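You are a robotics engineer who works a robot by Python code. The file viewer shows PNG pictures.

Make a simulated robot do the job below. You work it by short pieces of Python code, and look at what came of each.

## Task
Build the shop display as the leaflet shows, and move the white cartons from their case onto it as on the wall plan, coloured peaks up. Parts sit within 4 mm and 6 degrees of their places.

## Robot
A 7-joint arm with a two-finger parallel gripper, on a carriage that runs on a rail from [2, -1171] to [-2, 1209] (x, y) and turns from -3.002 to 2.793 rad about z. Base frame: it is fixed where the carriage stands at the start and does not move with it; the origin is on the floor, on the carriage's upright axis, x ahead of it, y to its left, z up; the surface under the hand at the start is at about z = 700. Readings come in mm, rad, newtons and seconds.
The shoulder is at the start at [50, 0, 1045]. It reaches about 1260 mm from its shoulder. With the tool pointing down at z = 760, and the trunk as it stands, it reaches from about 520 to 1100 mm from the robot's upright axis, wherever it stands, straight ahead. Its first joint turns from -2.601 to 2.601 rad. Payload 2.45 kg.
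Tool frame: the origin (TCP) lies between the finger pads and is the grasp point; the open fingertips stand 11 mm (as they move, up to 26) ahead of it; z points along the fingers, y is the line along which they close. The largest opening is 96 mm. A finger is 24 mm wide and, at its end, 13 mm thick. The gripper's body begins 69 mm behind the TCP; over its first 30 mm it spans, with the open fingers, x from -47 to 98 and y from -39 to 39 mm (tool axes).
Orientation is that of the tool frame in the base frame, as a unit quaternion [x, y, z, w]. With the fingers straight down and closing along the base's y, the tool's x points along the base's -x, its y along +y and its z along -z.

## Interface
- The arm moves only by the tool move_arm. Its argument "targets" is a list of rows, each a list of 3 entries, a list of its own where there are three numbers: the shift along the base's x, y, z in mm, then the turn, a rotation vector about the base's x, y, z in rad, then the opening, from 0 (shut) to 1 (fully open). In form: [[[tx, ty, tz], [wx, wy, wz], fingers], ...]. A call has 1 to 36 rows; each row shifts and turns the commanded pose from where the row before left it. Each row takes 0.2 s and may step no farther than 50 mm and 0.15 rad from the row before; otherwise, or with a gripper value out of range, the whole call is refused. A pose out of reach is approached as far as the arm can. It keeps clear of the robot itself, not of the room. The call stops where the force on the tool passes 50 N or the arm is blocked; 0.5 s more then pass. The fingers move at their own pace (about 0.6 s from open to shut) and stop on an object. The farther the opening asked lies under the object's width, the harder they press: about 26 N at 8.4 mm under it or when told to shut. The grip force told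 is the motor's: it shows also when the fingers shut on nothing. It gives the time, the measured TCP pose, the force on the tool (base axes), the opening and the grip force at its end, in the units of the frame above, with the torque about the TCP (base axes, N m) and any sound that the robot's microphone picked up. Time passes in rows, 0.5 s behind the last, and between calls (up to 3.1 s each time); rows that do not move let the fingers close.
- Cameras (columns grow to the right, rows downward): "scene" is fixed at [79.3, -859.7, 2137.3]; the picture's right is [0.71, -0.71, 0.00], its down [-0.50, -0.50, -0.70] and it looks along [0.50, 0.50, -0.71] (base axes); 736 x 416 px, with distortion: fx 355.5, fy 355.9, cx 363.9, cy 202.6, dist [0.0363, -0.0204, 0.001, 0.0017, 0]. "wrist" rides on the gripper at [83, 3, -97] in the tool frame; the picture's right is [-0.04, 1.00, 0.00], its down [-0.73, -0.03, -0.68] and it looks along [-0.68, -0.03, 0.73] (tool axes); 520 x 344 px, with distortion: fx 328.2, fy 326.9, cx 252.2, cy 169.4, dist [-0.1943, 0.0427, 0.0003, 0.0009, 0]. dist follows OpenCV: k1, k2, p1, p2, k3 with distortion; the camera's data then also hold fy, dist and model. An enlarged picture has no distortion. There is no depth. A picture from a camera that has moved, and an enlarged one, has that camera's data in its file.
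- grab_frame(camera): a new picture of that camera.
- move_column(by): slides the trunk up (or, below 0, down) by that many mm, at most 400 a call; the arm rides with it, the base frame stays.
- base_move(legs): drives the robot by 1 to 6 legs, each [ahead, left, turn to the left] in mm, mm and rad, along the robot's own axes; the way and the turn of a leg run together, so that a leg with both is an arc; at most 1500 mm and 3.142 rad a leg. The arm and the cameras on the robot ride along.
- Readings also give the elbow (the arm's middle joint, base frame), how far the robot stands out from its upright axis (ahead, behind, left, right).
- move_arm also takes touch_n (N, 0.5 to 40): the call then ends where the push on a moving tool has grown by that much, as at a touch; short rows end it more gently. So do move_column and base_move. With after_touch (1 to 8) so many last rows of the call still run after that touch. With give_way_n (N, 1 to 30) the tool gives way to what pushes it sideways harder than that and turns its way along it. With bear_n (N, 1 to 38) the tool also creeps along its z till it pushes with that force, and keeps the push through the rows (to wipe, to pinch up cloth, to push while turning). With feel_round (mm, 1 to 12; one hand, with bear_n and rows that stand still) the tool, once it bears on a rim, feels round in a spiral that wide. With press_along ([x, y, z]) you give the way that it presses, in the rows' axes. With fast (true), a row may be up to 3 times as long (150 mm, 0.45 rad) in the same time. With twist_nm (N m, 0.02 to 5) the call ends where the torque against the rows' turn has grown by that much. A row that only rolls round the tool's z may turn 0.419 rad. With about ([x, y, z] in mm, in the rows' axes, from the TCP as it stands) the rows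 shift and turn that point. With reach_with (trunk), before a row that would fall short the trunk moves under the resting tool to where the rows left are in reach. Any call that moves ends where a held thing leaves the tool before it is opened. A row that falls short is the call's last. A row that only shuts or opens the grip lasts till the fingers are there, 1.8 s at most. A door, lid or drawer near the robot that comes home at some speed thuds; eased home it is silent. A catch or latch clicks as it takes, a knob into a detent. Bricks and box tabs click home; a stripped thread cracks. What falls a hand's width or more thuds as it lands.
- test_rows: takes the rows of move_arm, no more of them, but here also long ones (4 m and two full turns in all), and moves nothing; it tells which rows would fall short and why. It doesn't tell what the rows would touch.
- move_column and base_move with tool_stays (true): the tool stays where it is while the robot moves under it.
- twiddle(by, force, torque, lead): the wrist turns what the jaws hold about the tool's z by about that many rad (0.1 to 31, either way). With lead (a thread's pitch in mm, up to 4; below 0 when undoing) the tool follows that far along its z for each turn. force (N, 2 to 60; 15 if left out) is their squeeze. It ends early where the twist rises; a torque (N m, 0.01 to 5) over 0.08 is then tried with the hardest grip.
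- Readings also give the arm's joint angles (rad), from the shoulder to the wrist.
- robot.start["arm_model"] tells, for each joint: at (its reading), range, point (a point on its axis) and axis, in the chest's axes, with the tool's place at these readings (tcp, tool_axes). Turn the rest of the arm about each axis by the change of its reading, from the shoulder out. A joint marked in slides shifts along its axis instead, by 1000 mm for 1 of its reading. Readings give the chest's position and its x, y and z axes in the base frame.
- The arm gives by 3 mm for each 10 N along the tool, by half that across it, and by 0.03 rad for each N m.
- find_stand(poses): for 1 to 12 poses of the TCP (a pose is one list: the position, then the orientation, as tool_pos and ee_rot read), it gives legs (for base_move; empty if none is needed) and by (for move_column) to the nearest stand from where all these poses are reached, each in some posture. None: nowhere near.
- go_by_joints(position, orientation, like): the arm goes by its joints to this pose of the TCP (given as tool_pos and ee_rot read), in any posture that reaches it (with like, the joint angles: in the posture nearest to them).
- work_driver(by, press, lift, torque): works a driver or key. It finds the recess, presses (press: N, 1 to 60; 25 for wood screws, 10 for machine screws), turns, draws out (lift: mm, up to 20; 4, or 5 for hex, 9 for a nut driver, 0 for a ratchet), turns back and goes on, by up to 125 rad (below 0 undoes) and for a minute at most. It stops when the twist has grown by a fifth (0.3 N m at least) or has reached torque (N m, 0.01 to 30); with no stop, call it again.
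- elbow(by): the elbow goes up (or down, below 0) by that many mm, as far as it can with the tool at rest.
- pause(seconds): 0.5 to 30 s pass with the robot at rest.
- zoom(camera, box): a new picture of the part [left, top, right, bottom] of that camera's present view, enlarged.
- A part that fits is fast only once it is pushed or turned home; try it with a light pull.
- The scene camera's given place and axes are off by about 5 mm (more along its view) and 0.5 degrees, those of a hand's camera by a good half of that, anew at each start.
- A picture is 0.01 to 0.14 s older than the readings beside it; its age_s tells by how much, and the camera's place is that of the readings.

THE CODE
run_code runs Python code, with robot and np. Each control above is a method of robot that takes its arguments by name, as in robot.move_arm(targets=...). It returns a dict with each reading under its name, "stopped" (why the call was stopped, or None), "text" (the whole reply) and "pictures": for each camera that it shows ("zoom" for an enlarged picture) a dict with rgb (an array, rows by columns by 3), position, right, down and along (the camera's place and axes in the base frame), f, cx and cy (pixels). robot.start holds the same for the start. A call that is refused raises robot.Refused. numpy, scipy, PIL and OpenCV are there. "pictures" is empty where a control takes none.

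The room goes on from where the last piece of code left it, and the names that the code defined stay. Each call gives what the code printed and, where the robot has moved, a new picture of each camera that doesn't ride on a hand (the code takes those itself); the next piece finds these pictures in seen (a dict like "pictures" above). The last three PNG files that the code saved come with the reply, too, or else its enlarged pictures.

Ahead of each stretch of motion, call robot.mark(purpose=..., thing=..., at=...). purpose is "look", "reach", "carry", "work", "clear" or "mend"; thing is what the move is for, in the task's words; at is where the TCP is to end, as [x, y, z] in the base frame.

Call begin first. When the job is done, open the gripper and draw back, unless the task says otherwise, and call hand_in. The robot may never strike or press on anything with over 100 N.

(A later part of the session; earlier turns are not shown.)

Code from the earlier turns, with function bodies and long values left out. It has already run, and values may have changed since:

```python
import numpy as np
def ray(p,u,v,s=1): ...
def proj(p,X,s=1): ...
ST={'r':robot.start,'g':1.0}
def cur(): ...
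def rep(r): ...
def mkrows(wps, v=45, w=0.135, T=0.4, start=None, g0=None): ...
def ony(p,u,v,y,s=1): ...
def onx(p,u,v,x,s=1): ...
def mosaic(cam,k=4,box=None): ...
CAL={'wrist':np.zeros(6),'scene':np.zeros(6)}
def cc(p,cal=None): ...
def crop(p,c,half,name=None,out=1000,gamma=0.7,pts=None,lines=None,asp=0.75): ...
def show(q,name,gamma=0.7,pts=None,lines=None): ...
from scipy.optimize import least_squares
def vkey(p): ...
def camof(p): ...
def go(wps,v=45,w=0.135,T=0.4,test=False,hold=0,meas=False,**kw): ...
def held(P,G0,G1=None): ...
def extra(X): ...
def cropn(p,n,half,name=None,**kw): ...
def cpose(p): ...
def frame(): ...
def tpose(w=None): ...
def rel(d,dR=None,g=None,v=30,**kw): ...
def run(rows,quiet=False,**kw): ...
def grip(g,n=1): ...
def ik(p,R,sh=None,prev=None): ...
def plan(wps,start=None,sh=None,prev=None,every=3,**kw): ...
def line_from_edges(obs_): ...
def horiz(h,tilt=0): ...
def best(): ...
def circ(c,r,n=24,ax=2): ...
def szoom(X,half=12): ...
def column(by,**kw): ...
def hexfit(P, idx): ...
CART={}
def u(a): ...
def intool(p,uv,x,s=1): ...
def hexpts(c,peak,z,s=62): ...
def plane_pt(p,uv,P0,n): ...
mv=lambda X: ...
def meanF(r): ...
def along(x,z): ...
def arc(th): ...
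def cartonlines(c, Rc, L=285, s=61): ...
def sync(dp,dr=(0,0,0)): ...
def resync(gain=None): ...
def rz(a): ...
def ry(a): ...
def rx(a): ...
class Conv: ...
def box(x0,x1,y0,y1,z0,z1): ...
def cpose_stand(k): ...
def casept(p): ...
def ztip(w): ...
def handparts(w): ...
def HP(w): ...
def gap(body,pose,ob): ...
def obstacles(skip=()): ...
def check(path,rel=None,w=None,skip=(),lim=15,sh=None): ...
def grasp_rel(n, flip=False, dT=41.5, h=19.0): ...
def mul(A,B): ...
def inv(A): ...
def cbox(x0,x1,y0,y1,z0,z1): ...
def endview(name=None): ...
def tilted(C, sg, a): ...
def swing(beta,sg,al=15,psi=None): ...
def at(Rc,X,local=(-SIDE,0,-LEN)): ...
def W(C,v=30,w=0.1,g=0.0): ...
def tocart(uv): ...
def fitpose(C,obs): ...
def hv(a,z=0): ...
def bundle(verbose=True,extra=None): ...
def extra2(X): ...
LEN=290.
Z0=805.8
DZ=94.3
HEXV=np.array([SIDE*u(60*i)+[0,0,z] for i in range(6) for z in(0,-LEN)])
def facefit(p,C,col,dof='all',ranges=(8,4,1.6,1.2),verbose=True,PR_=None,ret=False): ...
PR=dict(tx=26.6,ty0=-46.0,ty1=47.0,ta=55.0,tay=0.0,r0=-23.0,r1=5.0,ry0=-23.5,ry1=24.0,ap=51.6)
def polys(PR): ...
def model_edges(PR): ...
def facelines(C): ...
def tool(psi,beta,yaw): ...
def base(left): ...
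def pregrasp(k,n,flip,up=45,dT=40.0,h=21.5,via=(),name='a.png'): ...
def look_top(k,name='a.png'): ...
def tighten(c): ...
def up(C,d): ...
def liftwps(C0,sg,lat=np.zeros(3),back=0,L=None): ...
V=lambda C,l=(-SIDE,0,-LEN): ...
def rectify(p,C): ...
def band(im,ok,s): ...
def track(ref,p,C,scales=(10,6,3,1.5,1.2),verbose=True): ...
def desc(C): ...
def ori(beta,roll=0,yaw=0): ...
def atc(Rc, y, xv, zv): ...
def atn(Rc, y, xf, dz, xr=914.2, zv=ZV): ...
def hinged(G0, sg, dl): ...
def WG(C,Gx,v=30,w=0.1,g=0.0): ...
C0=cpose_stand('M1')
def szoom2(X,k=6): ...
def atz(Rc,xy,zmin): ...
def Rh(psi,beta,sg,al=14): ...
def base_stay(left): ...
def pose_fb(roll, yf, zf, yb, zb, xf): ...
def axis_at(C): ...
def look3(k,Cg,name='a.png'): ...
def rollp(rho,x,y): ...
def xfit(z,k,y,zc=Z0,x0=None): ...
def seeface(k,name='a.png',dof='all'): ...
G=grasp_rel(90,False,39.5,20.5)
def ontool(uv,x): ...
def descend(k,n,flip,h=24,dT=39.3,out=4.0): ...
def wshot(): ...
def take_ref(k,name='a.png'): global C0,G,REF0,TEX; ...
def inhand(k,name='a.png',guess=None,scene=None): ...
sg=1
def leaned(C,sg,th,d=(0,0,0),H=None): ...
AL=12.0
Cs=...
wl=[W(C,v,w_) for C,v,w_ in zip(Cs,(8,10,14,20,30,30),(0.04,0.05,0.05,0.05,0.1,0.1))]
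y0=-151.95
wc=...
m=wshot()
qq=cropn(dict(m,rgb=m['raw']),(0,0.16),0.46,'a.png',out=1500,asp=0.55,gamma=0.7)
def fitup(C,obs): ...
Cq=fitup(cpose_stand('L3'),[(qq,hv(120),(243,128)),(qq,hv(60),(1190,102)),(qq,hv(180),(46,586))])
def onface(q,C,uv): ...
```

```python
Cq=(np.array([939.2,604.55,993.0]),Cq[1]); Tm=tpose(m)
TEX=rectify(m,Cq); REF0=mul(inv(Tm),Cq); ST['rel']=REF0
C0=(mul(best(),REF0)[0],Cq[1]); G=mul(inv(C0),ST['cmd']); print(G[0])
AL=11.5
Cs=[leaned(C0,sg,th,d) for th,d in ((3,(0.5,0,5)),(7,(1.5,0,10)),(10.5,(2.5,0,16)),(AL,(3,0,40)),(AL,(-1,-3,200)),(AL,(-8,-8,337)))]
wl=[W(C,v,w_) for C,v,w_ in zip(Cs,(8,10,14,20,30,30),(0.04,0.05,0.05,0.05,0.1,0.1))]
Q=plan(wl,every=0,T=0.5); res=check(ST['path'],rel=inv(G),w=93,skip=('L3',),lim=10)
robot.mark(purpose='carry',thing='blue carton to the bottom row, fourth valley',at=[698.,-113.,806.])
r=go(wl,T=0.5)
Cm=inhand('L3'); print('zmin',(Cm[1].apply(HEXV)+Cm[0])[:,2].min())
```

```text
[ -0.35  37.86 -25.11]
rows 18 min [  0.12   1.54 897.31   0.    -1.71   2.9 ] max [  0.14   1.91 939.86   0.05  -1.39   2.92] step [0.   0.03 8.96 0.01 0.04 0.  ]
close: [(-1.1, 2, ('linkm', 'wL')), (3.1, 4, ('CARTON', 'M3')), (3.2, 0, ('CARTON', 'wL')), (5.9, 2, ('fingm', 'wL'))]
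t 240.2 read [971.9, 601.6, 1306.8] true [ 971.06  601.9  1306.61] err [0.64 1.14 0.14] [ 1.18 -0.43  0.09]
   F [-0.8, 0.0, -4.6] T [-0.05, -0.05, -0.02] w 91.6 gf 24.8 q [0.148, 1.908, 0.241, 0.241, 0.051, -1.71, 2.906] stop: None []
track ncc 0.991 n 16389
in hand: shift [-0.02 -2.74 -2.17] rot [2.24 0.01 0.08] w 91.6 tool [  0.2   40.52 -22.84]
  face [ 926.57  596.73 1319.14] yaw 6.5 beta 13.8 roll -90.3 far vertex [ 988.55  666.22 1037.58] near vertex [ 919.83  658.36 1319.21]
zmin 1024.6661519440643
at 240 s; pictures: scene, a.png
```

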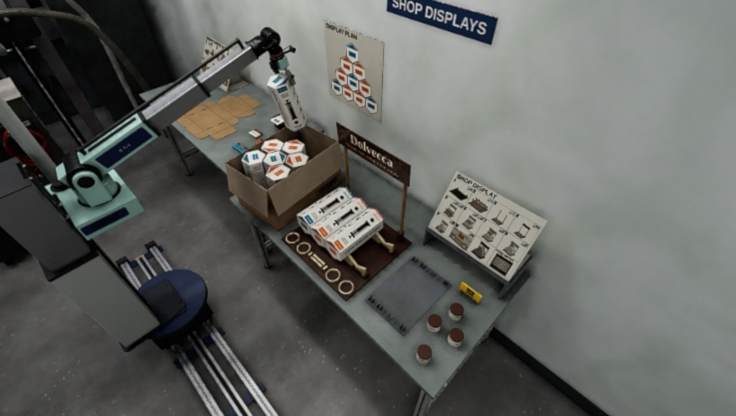

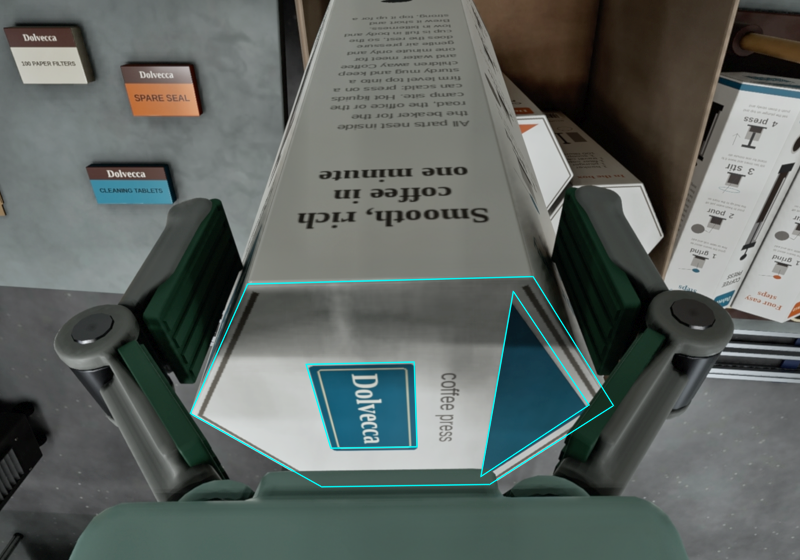

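```python
AL=13.2
wc=[W(atz(Rh(-62,2,sg,AL),(900,450),1028),30),W(atz(Rh(-38,8,sg,AL),(820,280),1024),32),W(atz(Rh(-19,24,sg,AL),(785,60),1000),34),W(atz(Rh(-13,42,sg,AL),(775,-120),930),30,0.08),W(at(Rh(-13,56,sg,AL),(895,y0-6,852)),20,0.07)]
Q=plan(wc,every=0,T=0.6); res=check(ST['path'],rel=inv(G),w=92,skip=('L3',),lim=25)
r=go(wc,T=0.6)
Cm=inhand('L3',scene='b.png')
```

```text
rows 35 min [  0.14   1.53 887.41   0.05  -1.75   0.38] max [  1.07   1.92 988.72   0.96  -1.17   2.91] step [0.04 0.02 9.84 0.04 0.04 0.11]
close: [(19.3, 11, ('CARTON', 'flapR')), (19.3, 11, ('CARTON', 'wR')), (21.8, 34, ('CARTON', 'poleR'))]
t 248.6 read [709.6, -138.9, 1053.0] true [ 710.07 -137.64 1051.34] err [ 1.37  1.31 -0.1 ] [ 4.71 -3.36  3.42]
   F [0.5, -0.5, -4.5] T [0.18, 0.47, 0.02] w 89.0 gf 24.2 q [1.075, 1.532, 0.265, 0.265, 0.962, -1.173, 0.38] stop: None []
track ncc 0.991 n 16099
in hand: shift [ 0.63 -3.8  -3.33] rot [ 0.26  1.55 -2.72] w 89.0 tool [ -1.97  42.29 -20.3 ]
  face [ 691.48 -181.49 1057.67] yaw 3.6 beta 55.6 roll -12.1 far vertex [ 895.41 -155.57  843.94] near vertex [ 656.51 -170.71 1007.63]
at 249 s; pictures: scene, a.png, b.png
```

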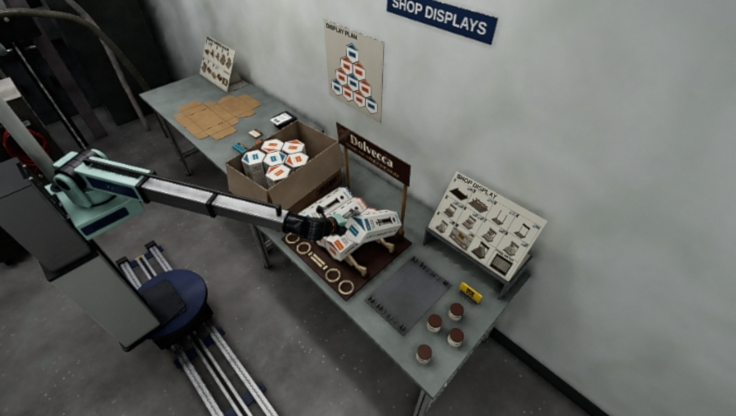

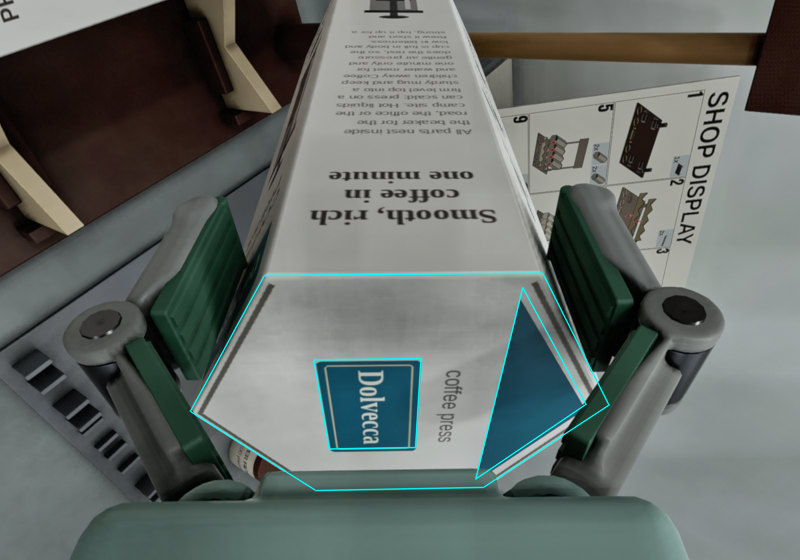

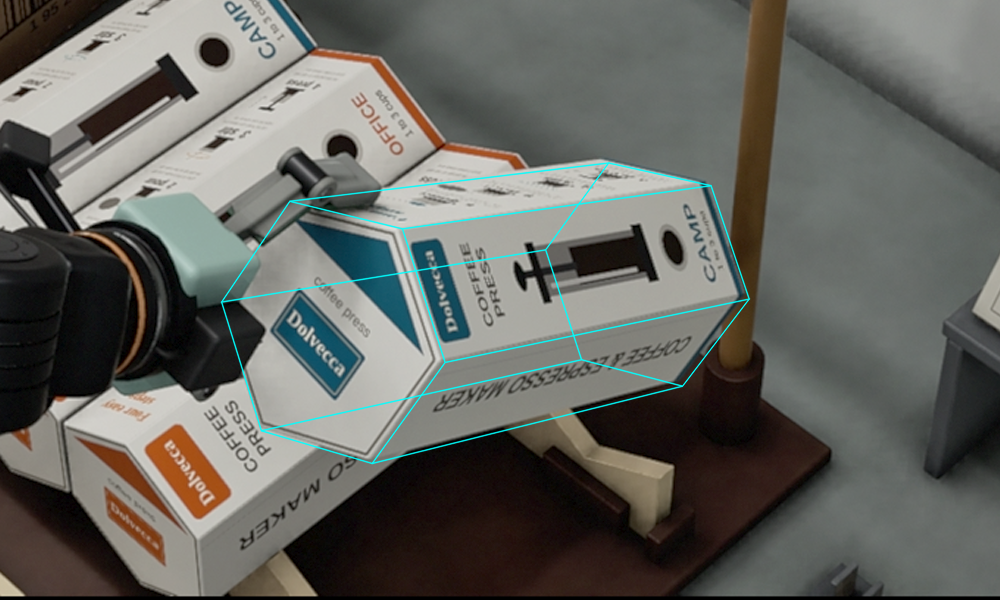

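```python
G=mul(inv(Cm),ST['cmd'])
wp=[W(atc(ori(67,-7.5,1.5),y0-11,922,835),18,0.06),W(atc(ori(77,-3.8,0.3),y0-10,944,812),16,0.055),W(atc(ori(79,-3.0,0.3),y0-9,948,787),12,0.05)]
Q=plan(wp,every=0,T=0.6); res=check(ST['path'],rel=inv(G),w=89,skip=('L3',),lim=25)
r=go(wp,T=0.6)
Cm=inhand('L3',scene='b.png'); print(axis_at(Cm))
```

```text
rows 14 min [  1.07   1.29 966.72   0.96  -1.17  -0.23] max [  1.09   1.53 988.33   1.53  -1.06   0.38] step [0.01 0.03 5.62 0.07 0.02 0.07]
close: [(9.4, 14, ('CARTON', 'M1')), (11.8, 14, ('linkm', 'M1')), (12.7, 14, ('fingm', 'M1')), (15.1, 8, ('CARTON', 'poleR'))]
t 252.1 read [696.4, -121.4, 898.4] true [ 696.41 -120.81  897.46] err [ 1.07 -0.27 -0.95] [5.84 3.61 7.55]
   F [-0.6, 0.0, -5.1] T [0.22, 0.58, -0.02] w 89.0 gf 24.6 q [1.103, 1.292, 0.262, 0.262, 1.527, -1.072, -0.222] stop: None []
track ncc 0.986 n 16170
in hand: shift [ 0.63 -3.93 -3.47] rot [ 0.53  1.59 -2.75] w 89.0 tool [ -1.99  42.33 -20.36]
  face [ 676.52 -163.53  901.69] yaw 0.7 beta 78.7 roll -3.2 far vertex [ 948.79 -156.8   784.34] near vertex [ 664.39 -160.2   840.98]
[array([-163. ,  892.2]), array([-160.7,  854.4])]
at 252 s; pictures: scene, a.png, b.png
```

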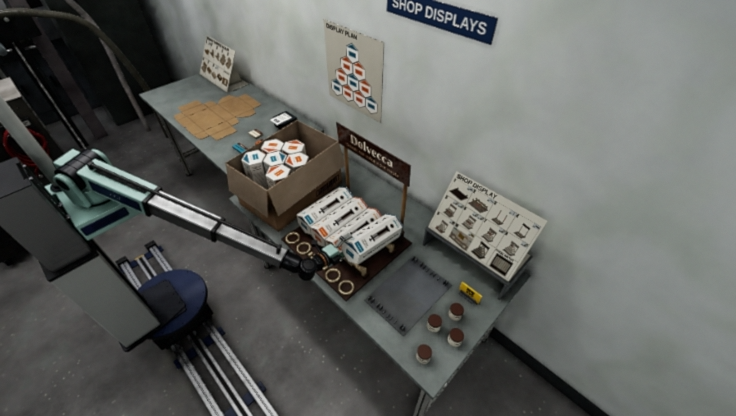

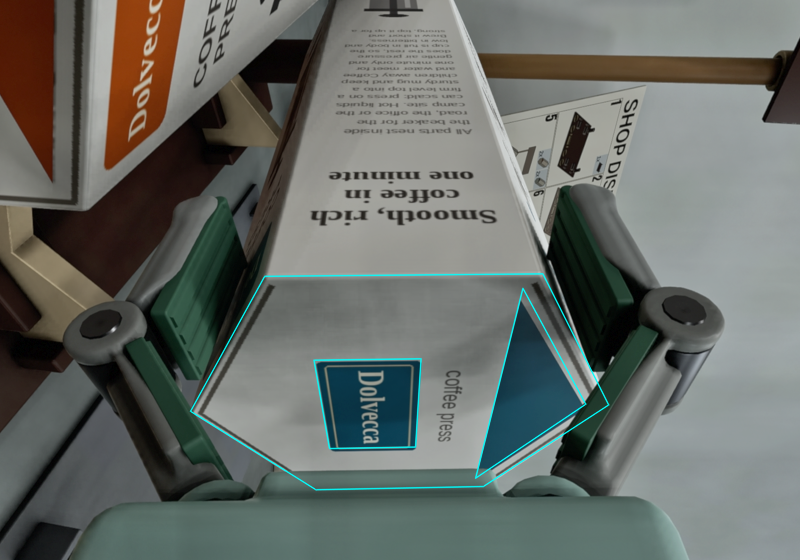

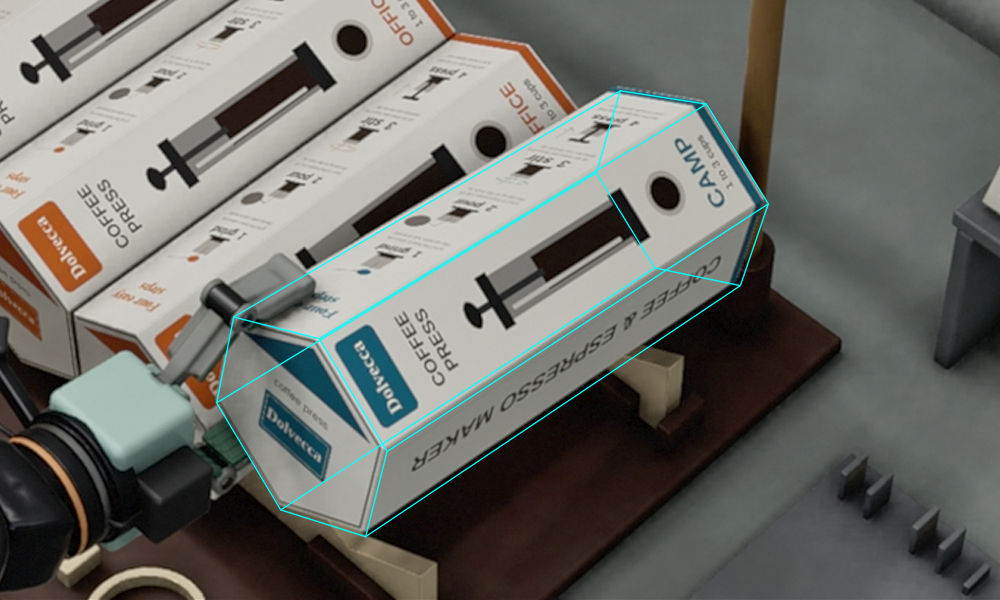

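```python
G=mul(inv(Cm),ST['cmd'])
wp=[W(pose_fb(-1.5,y0-8,845,y0-5,820,675),13,0.05),W(pose_fb(-0.5,y0-4.5,814,y0-1.8,808,675.3),10,0.04),W(pose_fb(0,y0-0.6,804,y0-0.6,802.5,675.0),4,0.02)]
Q=plan(wp,every=0,T=0.4); res=check(ST['path'],rel=inv(G),w=89,skip=('L3',),lim=12)
r=go(wp,T=0.4,hold=2,touch_n=8); print(meanF(r))
Cm=inhand('L3',scene='b.png'); print(axis_at(Cm))
```

```text
rows 13 min [  1.09   1.15 980.52   1.53  -1.13  -0.53] max [   1.1     1.29 1015.16    1.81   -1.07   -0.23] step [0.   0.02 4.75 0.04 0.01 0.03]
close: [(-2.5, 13, ('CARTON', 'br0')), (-1.9, 13, ('CARTON', 'br1')), (-1.2, 13, ('CARTON', 'fr0')), (-0.6, 13, ('CARTON', 'fr1')), (2.5, 12, ('CARTON', 'M1')), (6.3, 13, ('fingp', 'M1')), (6.5, 8, ('linkm', 'M1')), (7.0, 13, ('fingm', 'fr1')), (7.7, 9, ('fingm', 'M1')), (8.6, 12, ('linkp', 'M1')), (9.1, 13, ('linkm', 'rings'))]
t 256.9 read [696.2, -109.3, 803.9] true [ 695.42 -108.31  804.07] err [0.83 1.51 1.68] [ 3.19 -2.39  5.13]
   F [-0.4, -2.3, -0.6] T [0.19, 0.36, 0.0] w 89.0 gf 24.2 q [1.1, 1.157, 0.278, 0.278, 1.806, -1.136, -0.522] stop: None []
['mean force: [-0.29, -1.66, -1.21]']
track ncc 0.986 n 16133
in hand: shift [ 0.64 -3.95 -3.43] rot [ 0.4   1.6  -2.84] w 89.0 tool [ -2.06  42.39 -20.31]
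  face [ 674.92 -151.45  805.58] yaw -0.3 beta 89.8 roll -0.0 far vertex [ 964.66 -152.7   742.38] near vertex [ 674.66 -151.41  743.58]
[array([-151.7,  805.4]), array([-152.5,  804.6])]
at 257 s; pictures: scene, a.png, b.png
```

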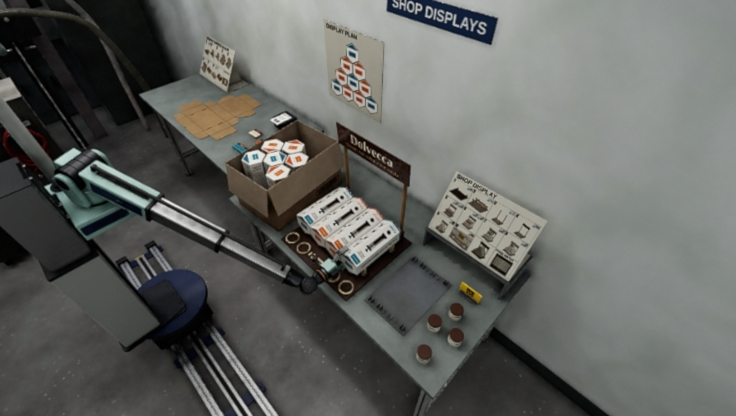

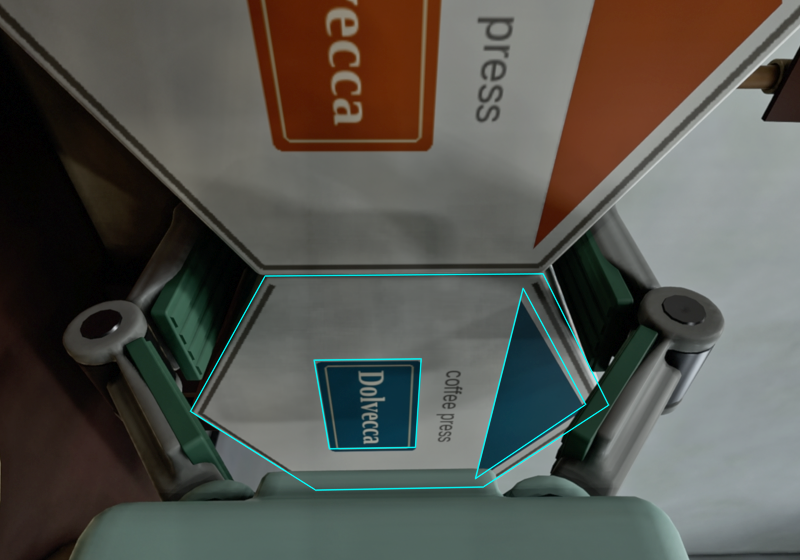

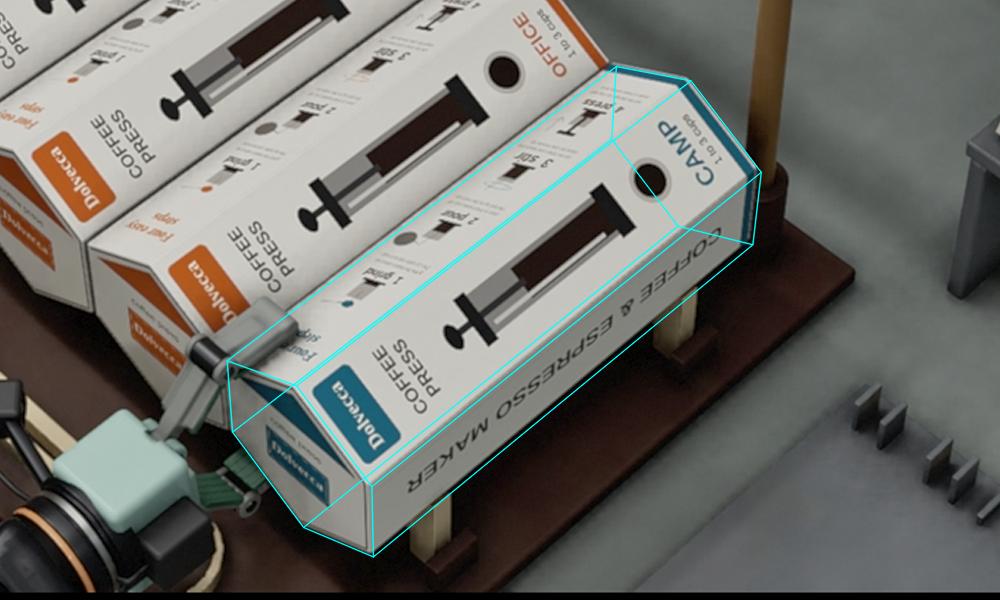

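```python
CART['L3']['pose']=(np.array([674.2,-151.95,Z0]),ori(90))
p,R=ST['cmd']
robot.mark(purpose='clear',thing='blue carton in the fourth valley',at=[640.,-103.,806.])
r=go([(p+[-2,6,0],None,1.0,3),(p+[-56,8,1],None,1.0,16)],T=0.3)
CART['M3']['c']=CART['M3']['c']+[-0.5,-0.7]
Gs=grasp_rel(-30,True,43,22); T=mul(cpose_stand('M3'),Gs); print(T[0])
robot.mark(purpose='reach',thing='orange carton in the case',at=list(map(float,T[0])))
wp=[(np.array([625,-70,935]),tool(0,62,-82),1.0),(np.array([715,190,1085]),tool(0,18,-35),1.0),(T[0]+[-15,-25,100],T[1],1.0),(T[0]+[0,0,45],None,1.0,25)]
Q=plan(wp,every=0); res=check(ST['path'],lim=20)
r=go(wp); resync(0.4)
q=look_top('M3')
crop(szoom((760,-60,820)),(680,-60,810),230,'b.png',lines=sum([facelines(CART[k]['pose'])[:3] for k in ('L3','M4','M1')],[]),asp=0.8)
```

```text
t 259.6 read [640.7, -99.8, 802.5] true [ 638.71 -101.13  801.48] err [ 0.12  0.69 -1.92] [ 2.43 -0.62  5.78]
   F [-0.4, 0.0, 0.8] T [-0.01, 0.02, 0.02] w 96.1 gf 0.0 q [1.15, 1.143, 0.264, 0.264, 1.787, -1.185, -0.525] stop: None []
[930.82 509.14 971.5 ]
rows 25 min [  0.23   1.14 803.41   0.    -1.64  -0.53] max [  1.14   1.67 986.25   1.79  -1.07  -0.09] step [ 0.06  0.06 26.12  0.18  0.05  0.12]
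close: [(6.8, 0, ('linkm', 'rings')), (11.9, 25, ('fingm', 'M3')), (11.9, 25, ('fingp', 'M3')), (14.3, 0, ('fingm', 'rings')), (18.8, 0, ('linkm', 'board'))]
t 265.2 read [931.6, 510.3, 1016.4] true [ 933.31  509.66 1016.63] err [2.5  0.51 0.13] [-2.17  4.71 -2.79]
   F [-0.7, -1.0, 0.2] T [-0.04, 0.03, 0.01] w 96.1 gf 0.0 q [0.241, 1.599, 0.225, 0.225, -0.003, -1.604, -0.328] stop: None []
resync [1.64 0.83 0.01] [-2.19  4.3  -2.65]
facefit n 89 hex 34 med err 0.09
facefit n 89 hex 34 med err 0.13
M3 flat [ 3.44 -0.9   0.  ] 0.8726155279613829 free z [ 3.44 -0.64 -0.45]
at 265 s; pictures: scene, a.png, b.png
```

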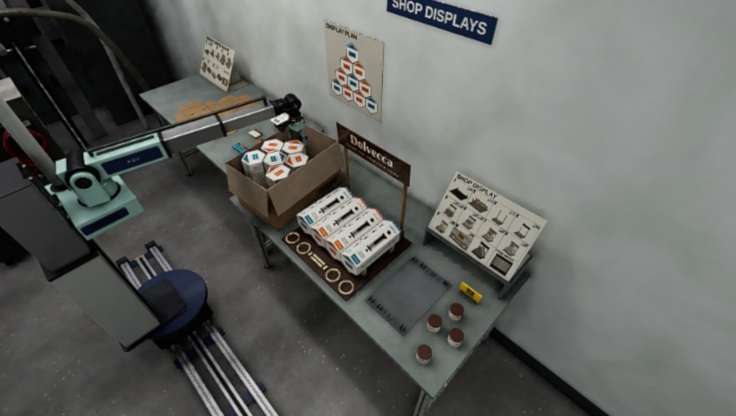

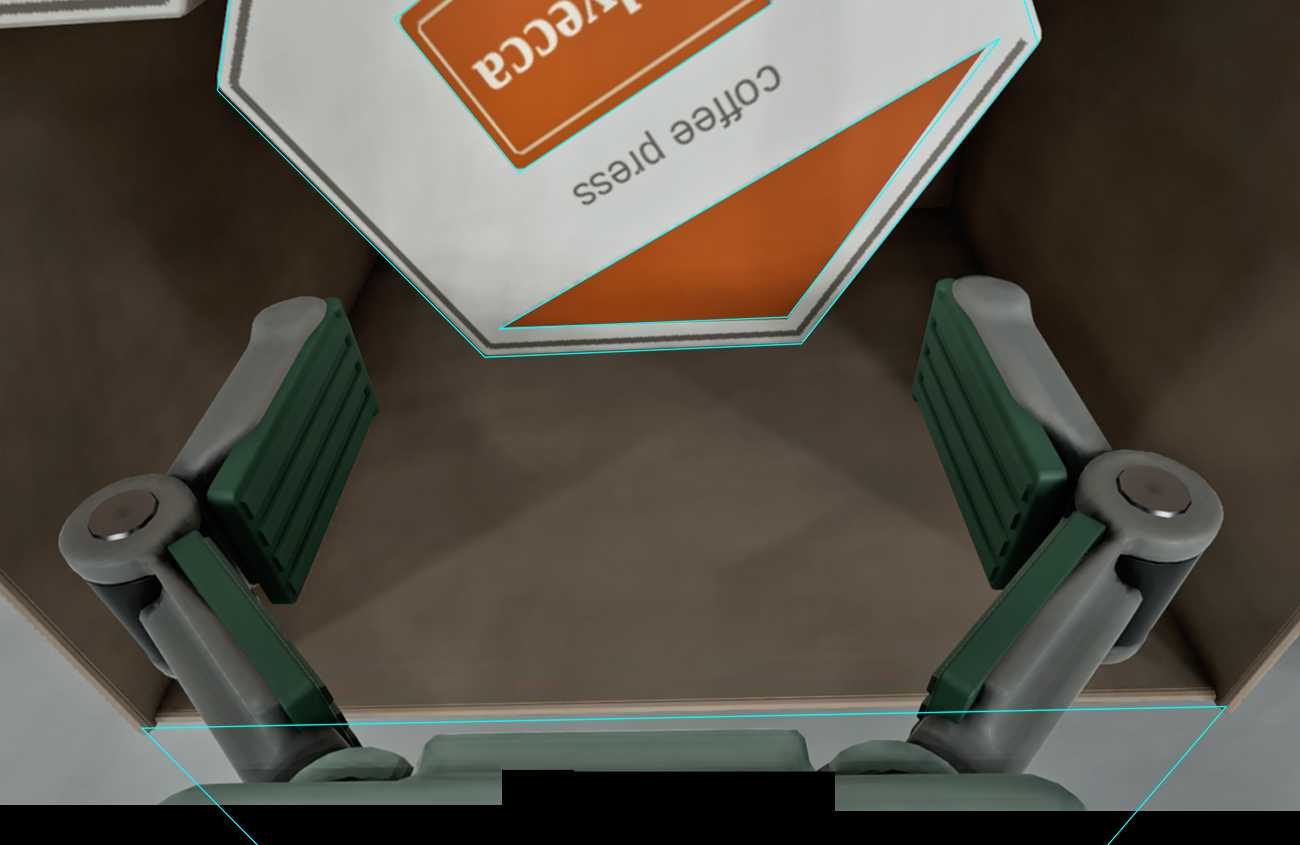

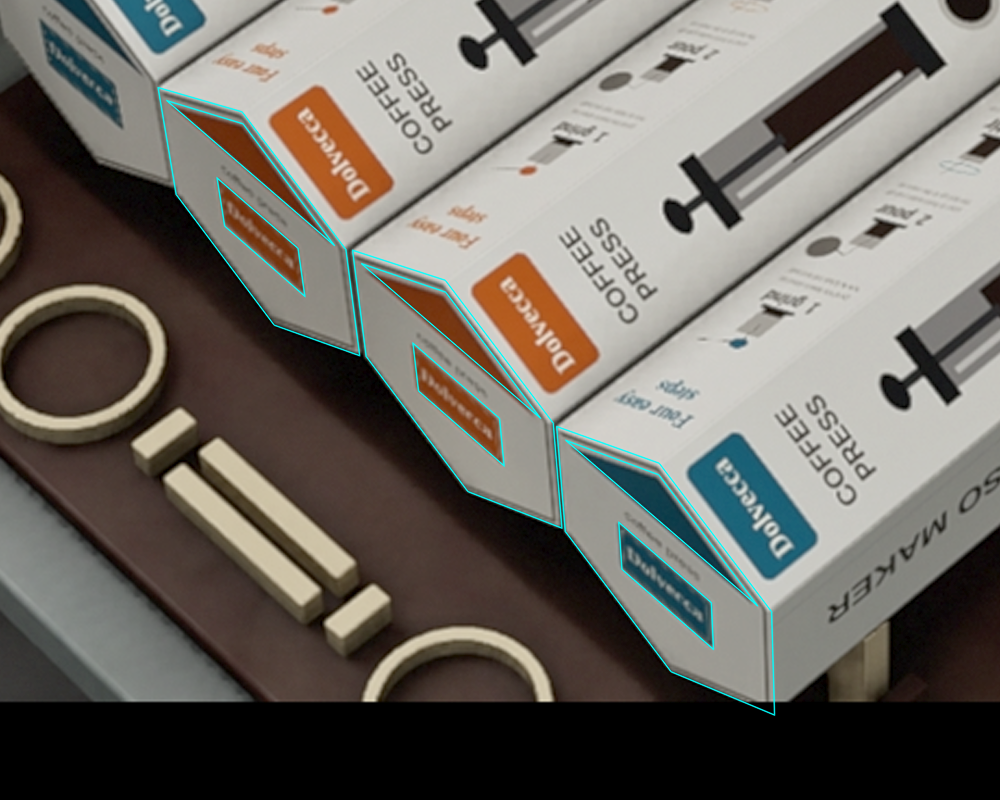

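```python
r=descend('M3',-30,True,h=22,dT=40.5,out=2.5)
assert not r['stopped']
r=grip(0.0); take_ref('M3')
def nframe(C,n): return mul(C,(np.zeros(3),rz(n-90)))   # frame whose +y is the finger side
def walkpose(C,n,th,d):
    F=(np.zeros(3),rz(n-90)); return mul(leaned(mul(C,F),1,th,d),inv(F))
nn=C0[1].apply(u(-30))
robot.mark(purpose='carry',thing='orange carton, walked clear of its neighbours in the case',at=list(map(float,ST['cmd'][0]+nn*57)))
wp=[W(walkpose(C0,-30,3.0,nn*3+[0,0,6]),5,0.04),W(walkpose(C0,-30,3.5,nn*40+[0,0,6]),10,0.04)]
r=go(wp,T=0.4)
Cm=inhand('M3'); print(Cm[1].apply([0,0,1]),(Cm[1].apply(HEXV)+Cm[0])[:,2].min())
```

```text
t 267.7 read [932.0, 509.5, 970.8] true [932.17 508.5  970.15] err [ 2.31  0.07 -1.23] [-1.92  4.47 -4.65]
   F [0.9, -0.1, -0.1] T [0.03, 0.0, 0.0] w 96.1 gf 0.0 q [0.241, 1.55, 0.223, 0.225, -0.003, -1.553, -0.342] stop: None []
facefit n 100 hex 36 med err 0.11
carton [890.62 503.38 993.19] tool: along n 41.9 side 0.3 depth 23.0
t 268.8 read [931.5, 508.7, 972.4] true [933.03 509.72 970.47] err [ 3.17  1.29 -0.91] [-0.65  4.65 -4.58]
   F [1.1, 0.4, 0.3] T [0.03, 0.03, 0.0] w 87.3 gf 25.2 q [0.241, 1.55, 0.225, 0.225, -0.003, -1.555, -0.342] stop: None []
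facefit n 100 hex 36 med err 0.08
carton [891.98 504.49 992.32] 36.83858742259707 tool in carton [ 35.99 -20.42 -21.85] G [ 34.46 -19.85 -21.82]
t 270.8 read [970.7, 513.6, 977.4] true [971.01 513.86 977.2 ] err [ 1.23  0.64 -0.97] [-3.36 -0.15 -5.36]
   F [-0.9, 1.0, -3.5] T [-0.01, 0.01, 0.01] w 86.8 gf 24.7 q [0.232, 1.557, 0.236, 0.236, 0.017, -1.497, -0.333] stop: None []
track ncc 0.996 n 17542
in hand: shift [ 0.01 -0.01  0.02] rot [0.19 0.33 0.  ] w 86.8 tool [ 36.11 -20.49 -21.59]
  face [928.13 508.15 996.71] yaw 4.5 beta 3.4 roll 32.4 far vertex [895.61 472.23 704.14] near vertex [878.66 470.9  993.64]
[-0.06 -0.    1.  ] 703.9845906978065
at 271 s; pictures: scene, a.png
```

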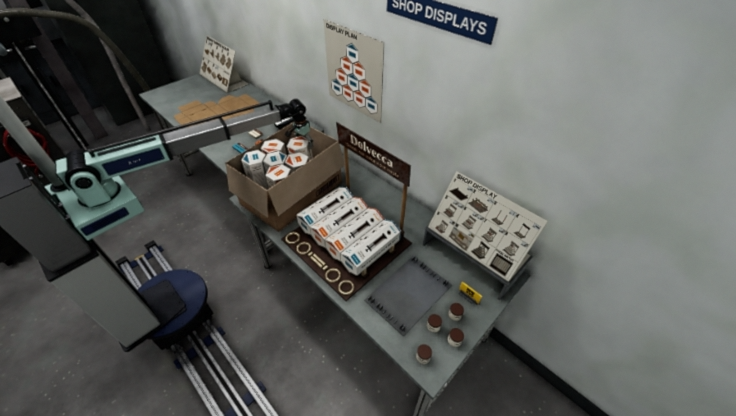

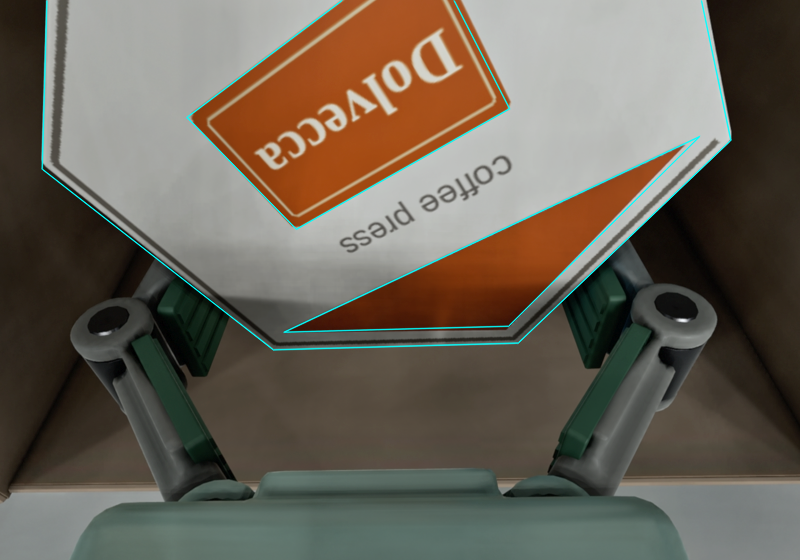

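```python
def upright(Cm,top):
    b=V(Cm,(0,0,-LEN)); x=Cm[1].apply([1,0,0]); return np.array([b[0],b[1],top]),rz(np.degrees(np.arctan2(x[1],x[0])))
C1=upright(Cm,992.6); G=mul(inv(Cm),ST['cmd']); print(C1[0])
r=go([W(up(C1,-nn*1.0),7,0.03)],T=0.3)
CART['M3'].update(c=C1[0][:2],top=993.,peak=float(C1[1].as_rotvec(degrees=True)[2]))
p,R=ST['cmd']; T=mul(cpose_stand('M3'),grasp_rel(-90,True,43,25))
robot.mark(purpose='reach',thing='orange carton in the case',at=list(map(float,T[0])))
wp=[(p+nn*6,None,1.0,3.5),(p+nn*8+[0,0,47],None,1.0,20),(T[0]+[0,0,52],T[1],1.0,25,0.125),(T[0]+[0,0,46],None,1.0,20)]
Q=plan(wp,every=0,T=0.3); res=check(ST['path'][2:],w=96,lim=12)
r=go(wp,T=0.3); resync(0.4)
q=look_top('M3')
mkrows([(mul(cpose_stand('M3'),grasp_rel(-90,True,43,27))[0],None,1.0,8)],start=ST['cmd']); res=check(ST['path'],w=96,lim=15)
```

```text
[945.08 509.48 992.6 ]
t 272.2 read [985.2, 516.5, 972.5] true [985.29 516.34 972.55] err [0.72 1.97 0.92] [-4.89 -0.27 -0.78]
   F [1.7, 0.1, -0.2] T [-0.02, 0.01, 0.0] w 86.8 gf 25.2 q [0.223, 1.552, 0.248, 0.25, -0.002, -1.55, -0.326] stop: None []
rows 15 min [  0.21   1.55 953.38   0.    -1.6   -0.33] max [  0.26   1.6  964.32   0.    -1.55   0.67] step [0.01 0.02 2.75 0.   0.02 0.11]
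close: [(3.8, 0, ('fingm', 'M3')), (4.2, 0, ('fingp', 'M3')), (6.0, 0, ('linkm', 'M3')), (6.4, 0, ('linkp', 'M3'))]
t 275.7 read [971.2, 476.2, 1014.4] true [ 971.69  477.17 1015.07] err [0.75 2.04 1.07] [0.74 0.59 0.85]
   F [0.0, 0.3, 0.5] T [0.0, -0.01, 0.01] w 95.7 gf 0.0 q [0.265, 1.595, 0.248, 0.248, 0.0, -1.597, 0.67] stop: None []
resync [0.5  1.55 0.74] [ 0.37  0.29 -0.06]
facefit n 85 hex 37 med err 0.17
facefit n 86 hex 37 med err 0.11
M3 flat [1.33 0.53 0.  ] -0.029823007346115572 free z [1.19 0.82 0.8 ]
close: [(2.7, 2, ('fingp', 'M3')), (3.3, 8, ('linkm', 'M3')), (3.3, 8, ('linkp', 'M3')), (3.6, 8, ('fingm', 'M3'))]
at 276 s; pictures: scene, a.png
```

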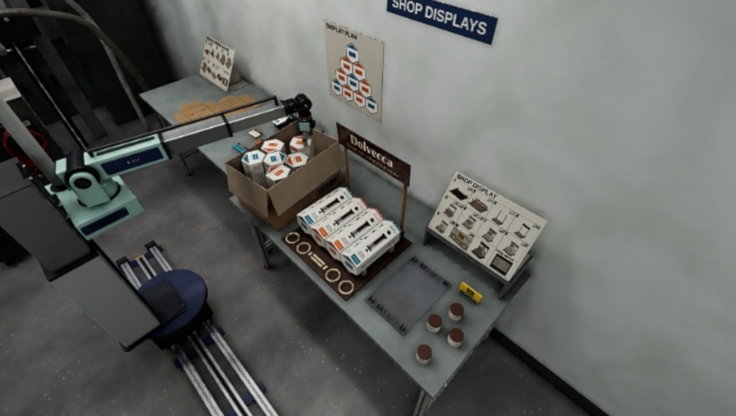

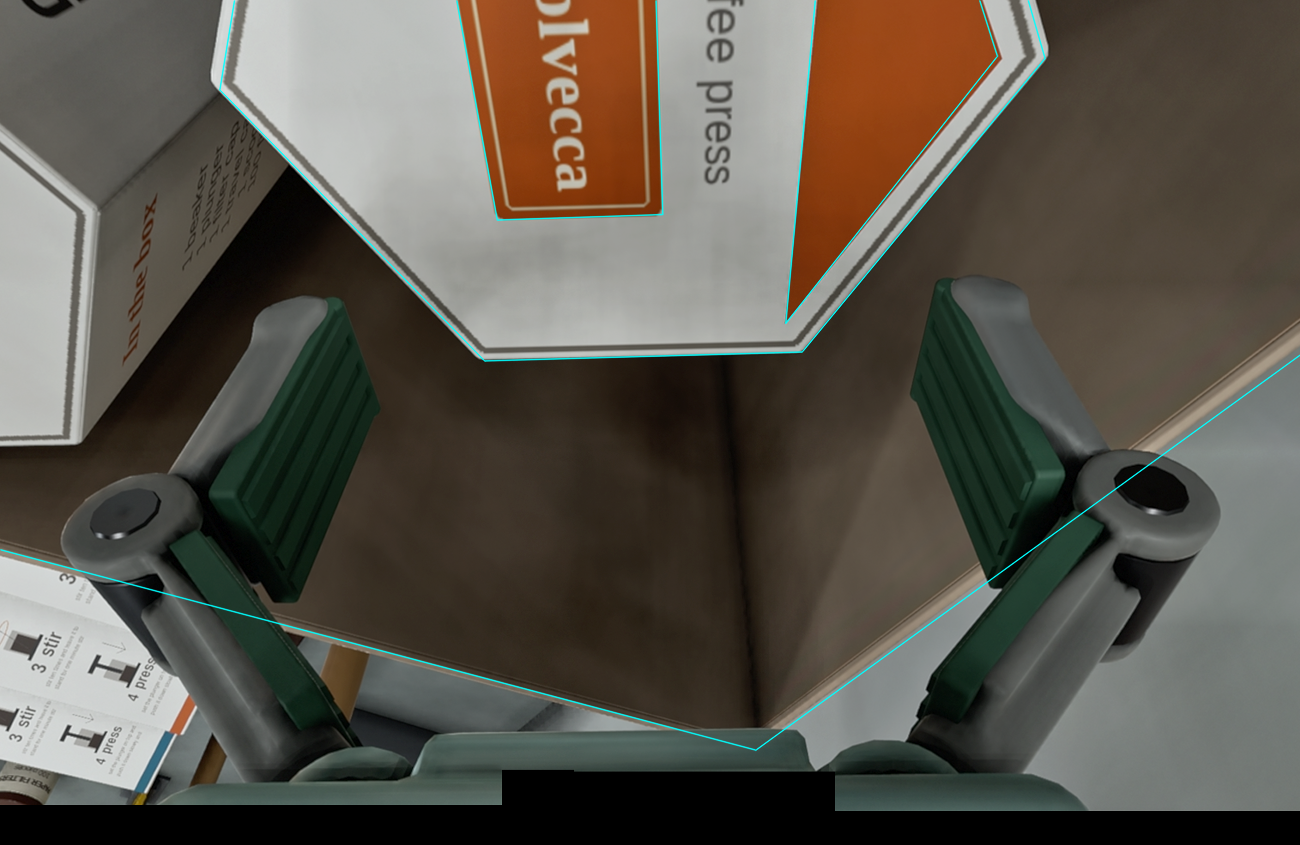

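```python
r=descend('M3',-90,True,h=27,dT=37.8,out=4.5)
```

```text
t 278.6 read [969.7, 478.6, 965.4] true [969.34 478.34 964.69] err [ 0.76 -0.05 -0.53] [-2.79  1.29  1.63]
   F [-0.2, -0.2, -0.2] T [0.0, 0.0, 0.0] w 95.7 gf 0.1 q [0.265, 1.543, 0.246, 0.246, 0.0, -1.545, 0.67] stop: None []
facefit n 107 hex 43 med err 0.13
carton [946.21 510.19 994.  ] tool: along n 39.4 side -0.3 depth 29.3
at 279 s; pictures: scene, a.png
```

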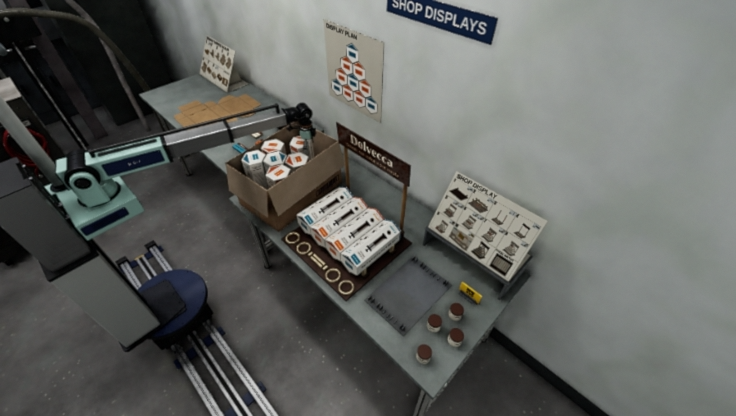

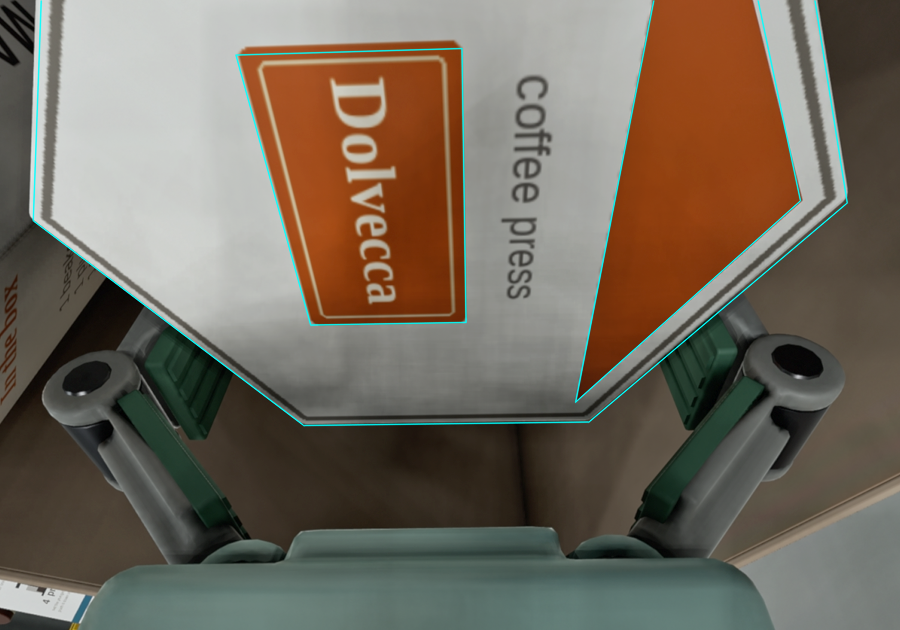

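```python
r=grip(0.0); take_ref('M3')
sg=-1; AL=13.0; y0=121.3; ZR=Z0+DZ
HH=lambda sg: np.array([0,sg*28.,-22.])
def freelift(C0,sg,top=337,side=(0,0)):
    nn=C0[1].apply([0,sg,0]); s=np.r_[side,0]
    Cs=[leaned(C0,sg,th,d,HH(sg)) for th,d in ((3,nn*0.5+[0,0,5]),(7.5,nn*1.5+[0,0,10]),(11.5,nn*2.5+[0,0,16]),(AL,nn*3+[0,0,40]),(AL,s*0.5+[0,0,200]),(AL,s+[0,0,top]))]
    return Cs,[W(C,v,w_) for C,v,w_ in zip(Cs,(8,10,14,20,30,30),(0.04,0.05,0.05,0.05,0.1,0.1))]
Cs,wl=freelift(C0,sg,337,(-15,-5))
print(Cs[-1][0]+Cs[-1][1].apply([0,0,-145]),(Cs[-1][1].apply(HEXV)+Cs[-1][0])[:,2].min())
wc=[W(atz(Rh(27,5,sg,AL),(860,340),1026),30),W(atz(Rh(17,22,sg,AL),(790,195),1015),30,0.08),W(atz(Rh(13,42,sg,AL),(760,135),965),26,0.07),W(at(Rh(13,56,sg,AL),(875,y0-12,915)),20,0.07)]
Q=plan(wl+wc,every=4,T=0.6); res=check(ST['path'],rel=inv(G),w=90,skip=('M3',),lim=25)
```

```text
t 279.9 read [969.3, 479.5, 966.2] true [970.26 478.89 965.44] err [1.69 0.51 0.22] [1.74 0.01 1.81]
   F [1.8, -0.7, 2.4] T [0.02, 0.03, -0.04] w 89.7 gf 25.1 q [0.265, 1.545, 0.246, 0.246, 0.0, -1.545, 0.672] stop: None []
facefit n 107 hex 43 med err 0.18
carton [946.48 510.17 993.76] 36.29882762397586 tool in carton [  0.65 -39.29 -28.32] G [ -0.37 -39.29 -28.67]
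[ 947.42  482.39 1182.75] 1029.385613651606
[969. 478. 965.] [  0.25   1.54 950.56   0.    -1.54   0.67]
[970. 477. 975.] [  0.24   1.55 933.84  -0.07  -1.47   0.69]
[ 969.  475. 1033.] [  0.22   1.61 915.56  -0.15  -1.44   0.71]
[ 963.  475. 1150.] [  0.23   1.74 920.97  -0.15  -1.57   0.69]
[ 956.  473. 1268.] [  0.23   1.86 941.77  -0.15  -1.69   0.67]
[ 909.  405. 1304.] [  0.32   1.91 924.31  -0.12  -1.71   0.66]
[ 844.  307. 1301.] [  0.47   1.92 891.93  -0.04  -1.66   0.65]
[ 777.  210. 1288.] [  0.64   1.9  857.38   0.12  -1.54   0.63]
[ 719.  141. 1246.] [  0.79   1.84 814.89   0.34  -1.36   0.58]
[ 685.  101. 1180.] [  0.9    1.73 779.03   0.61  -1.17   0.45]
[ 692.   88. 1116.] [  0.93   1.61 773.96   0.85  -1.04   0.29]
[ 692.   88. 1113.] [  0.93   1.6  774.07   0.86  -1.03   0.28]
rows 41 min [  0.22   1.54 773.84  -0.15  -1.72   0.28] max [  0.93   1.92 950.56   0.86  -1.03   0.71] step [ 0.04  0.04 13.59  0.07  0.05  0.05]
close: [(17.2, 25, ('CARTON', 'flapR')), (17.2, 25, ('CARTON', 'wR')), (18.3, 10, ('CARTON', 'R2')), (20.7, 4, ('linkm', 'R2'))]
at 280 s; pictures: scene, a.png
```

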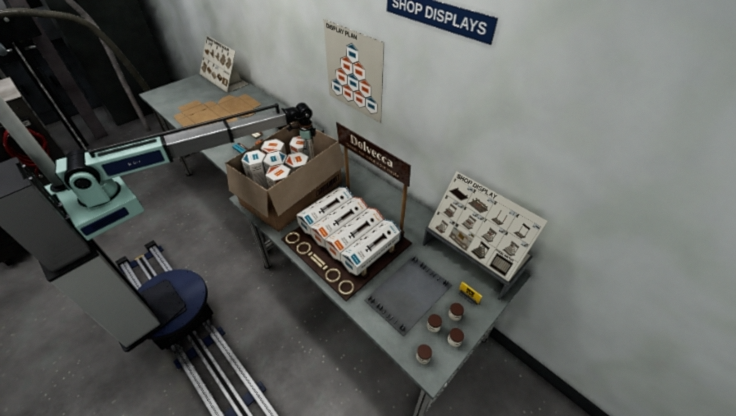

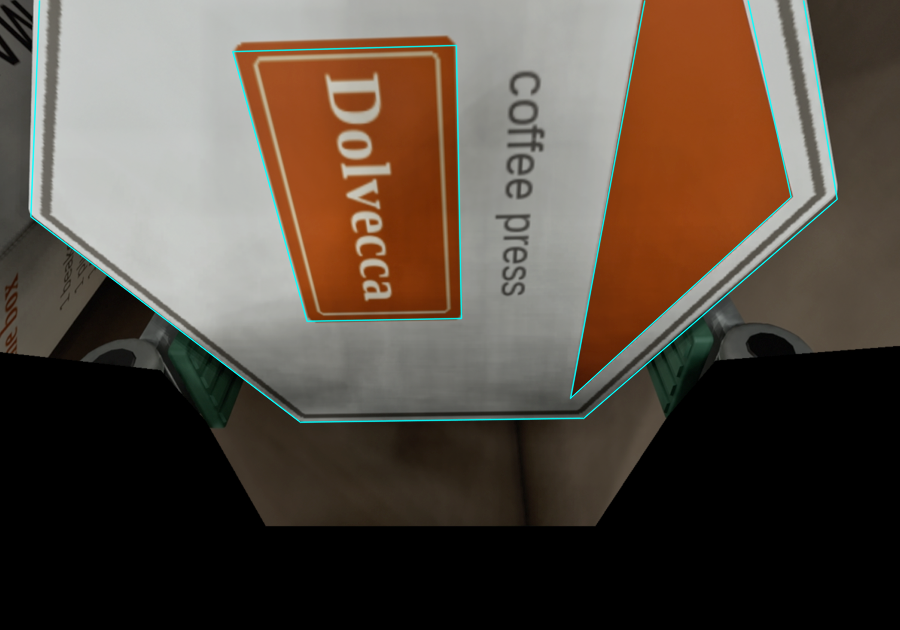

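```python
robot.mark(purpose='carry',thing='orange carton to the second row, left groove',at=[653.,81.,900.])
r=go(wl[:4],T=0.4)
Cm=inhand('M3'); assert r['gripper_width']>85
Q=plan(wl[4:]+wc,every=0,T=0.6)
assert len(ST['path'])<=37
r=go(wl[4:]+wc,T=0.6)
Cm=inhand('M3',scene='b.png')
```

```text
t 282.6 read [972.8, 473.9, 1007.9] true [ 972.09  475.68 1008.15] err [1.02 0.69 0.22] [2.35 1.23 0.16]
   F [0.6, -0.8, -4.4] T [0.02, -0.02, 0.01] w 88.8 gf 23.6 q [0.236, 1.583, 0.229, 0.229, -0.148, -1.414, 0.712] stop: None []
track ncc 0.995 n 17539
in hand: shift [-0.05  4.29 -3.37] rot [-5.42 -0.05  0.06] w 88.8 tool [  0.64 -41.03 -28.95]
  face [ 943.05  513.23 1022.55] yaw -53.9 beta 18.4 roll 90.2 far vertex [946.89 402.74 747.37] near vertex [ 893.07  476.55 1022.61]
rows 35 min [  0.22   1.58 773.47  -0.15  -1.72   0.28] max [  0.93   1.92 943.9    0.86  -1.03   0.71] step [ 0.04  0.04 13.73  0.07  0.05  0.05]
t 290.5 read [691.3, 87.4, 1113.5] true [ 691.4    88.31 1112.29] err [-0.47  0.48 -0.43] [-0.27  9.82  2.6 ]
   F [-0.5, 1.0, -5.1] T [-0.19, 0.44, 0.03] w 83.8 gf 25.1 q [0.942, 1.606, 0.157, 0.157, 0.846, -1.04, 0.288] stop: None []
track ncc 0.988 n 16087
in hand: shift [ 0.91  7.91 -6.89] rot [-3.74  2.97  5.48] w 83.8 tool [ -3.51 -45.52 -24.56]
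  face [ 671.99  135.48 1118.97] yaw -7.8 beta 54.5 roll 17.1 far vertex [869.25  90.17 902.22] near vertex [ 635.41  122.11 1070.73]
at 290 s; pictures: scene, a.png, b.png
```

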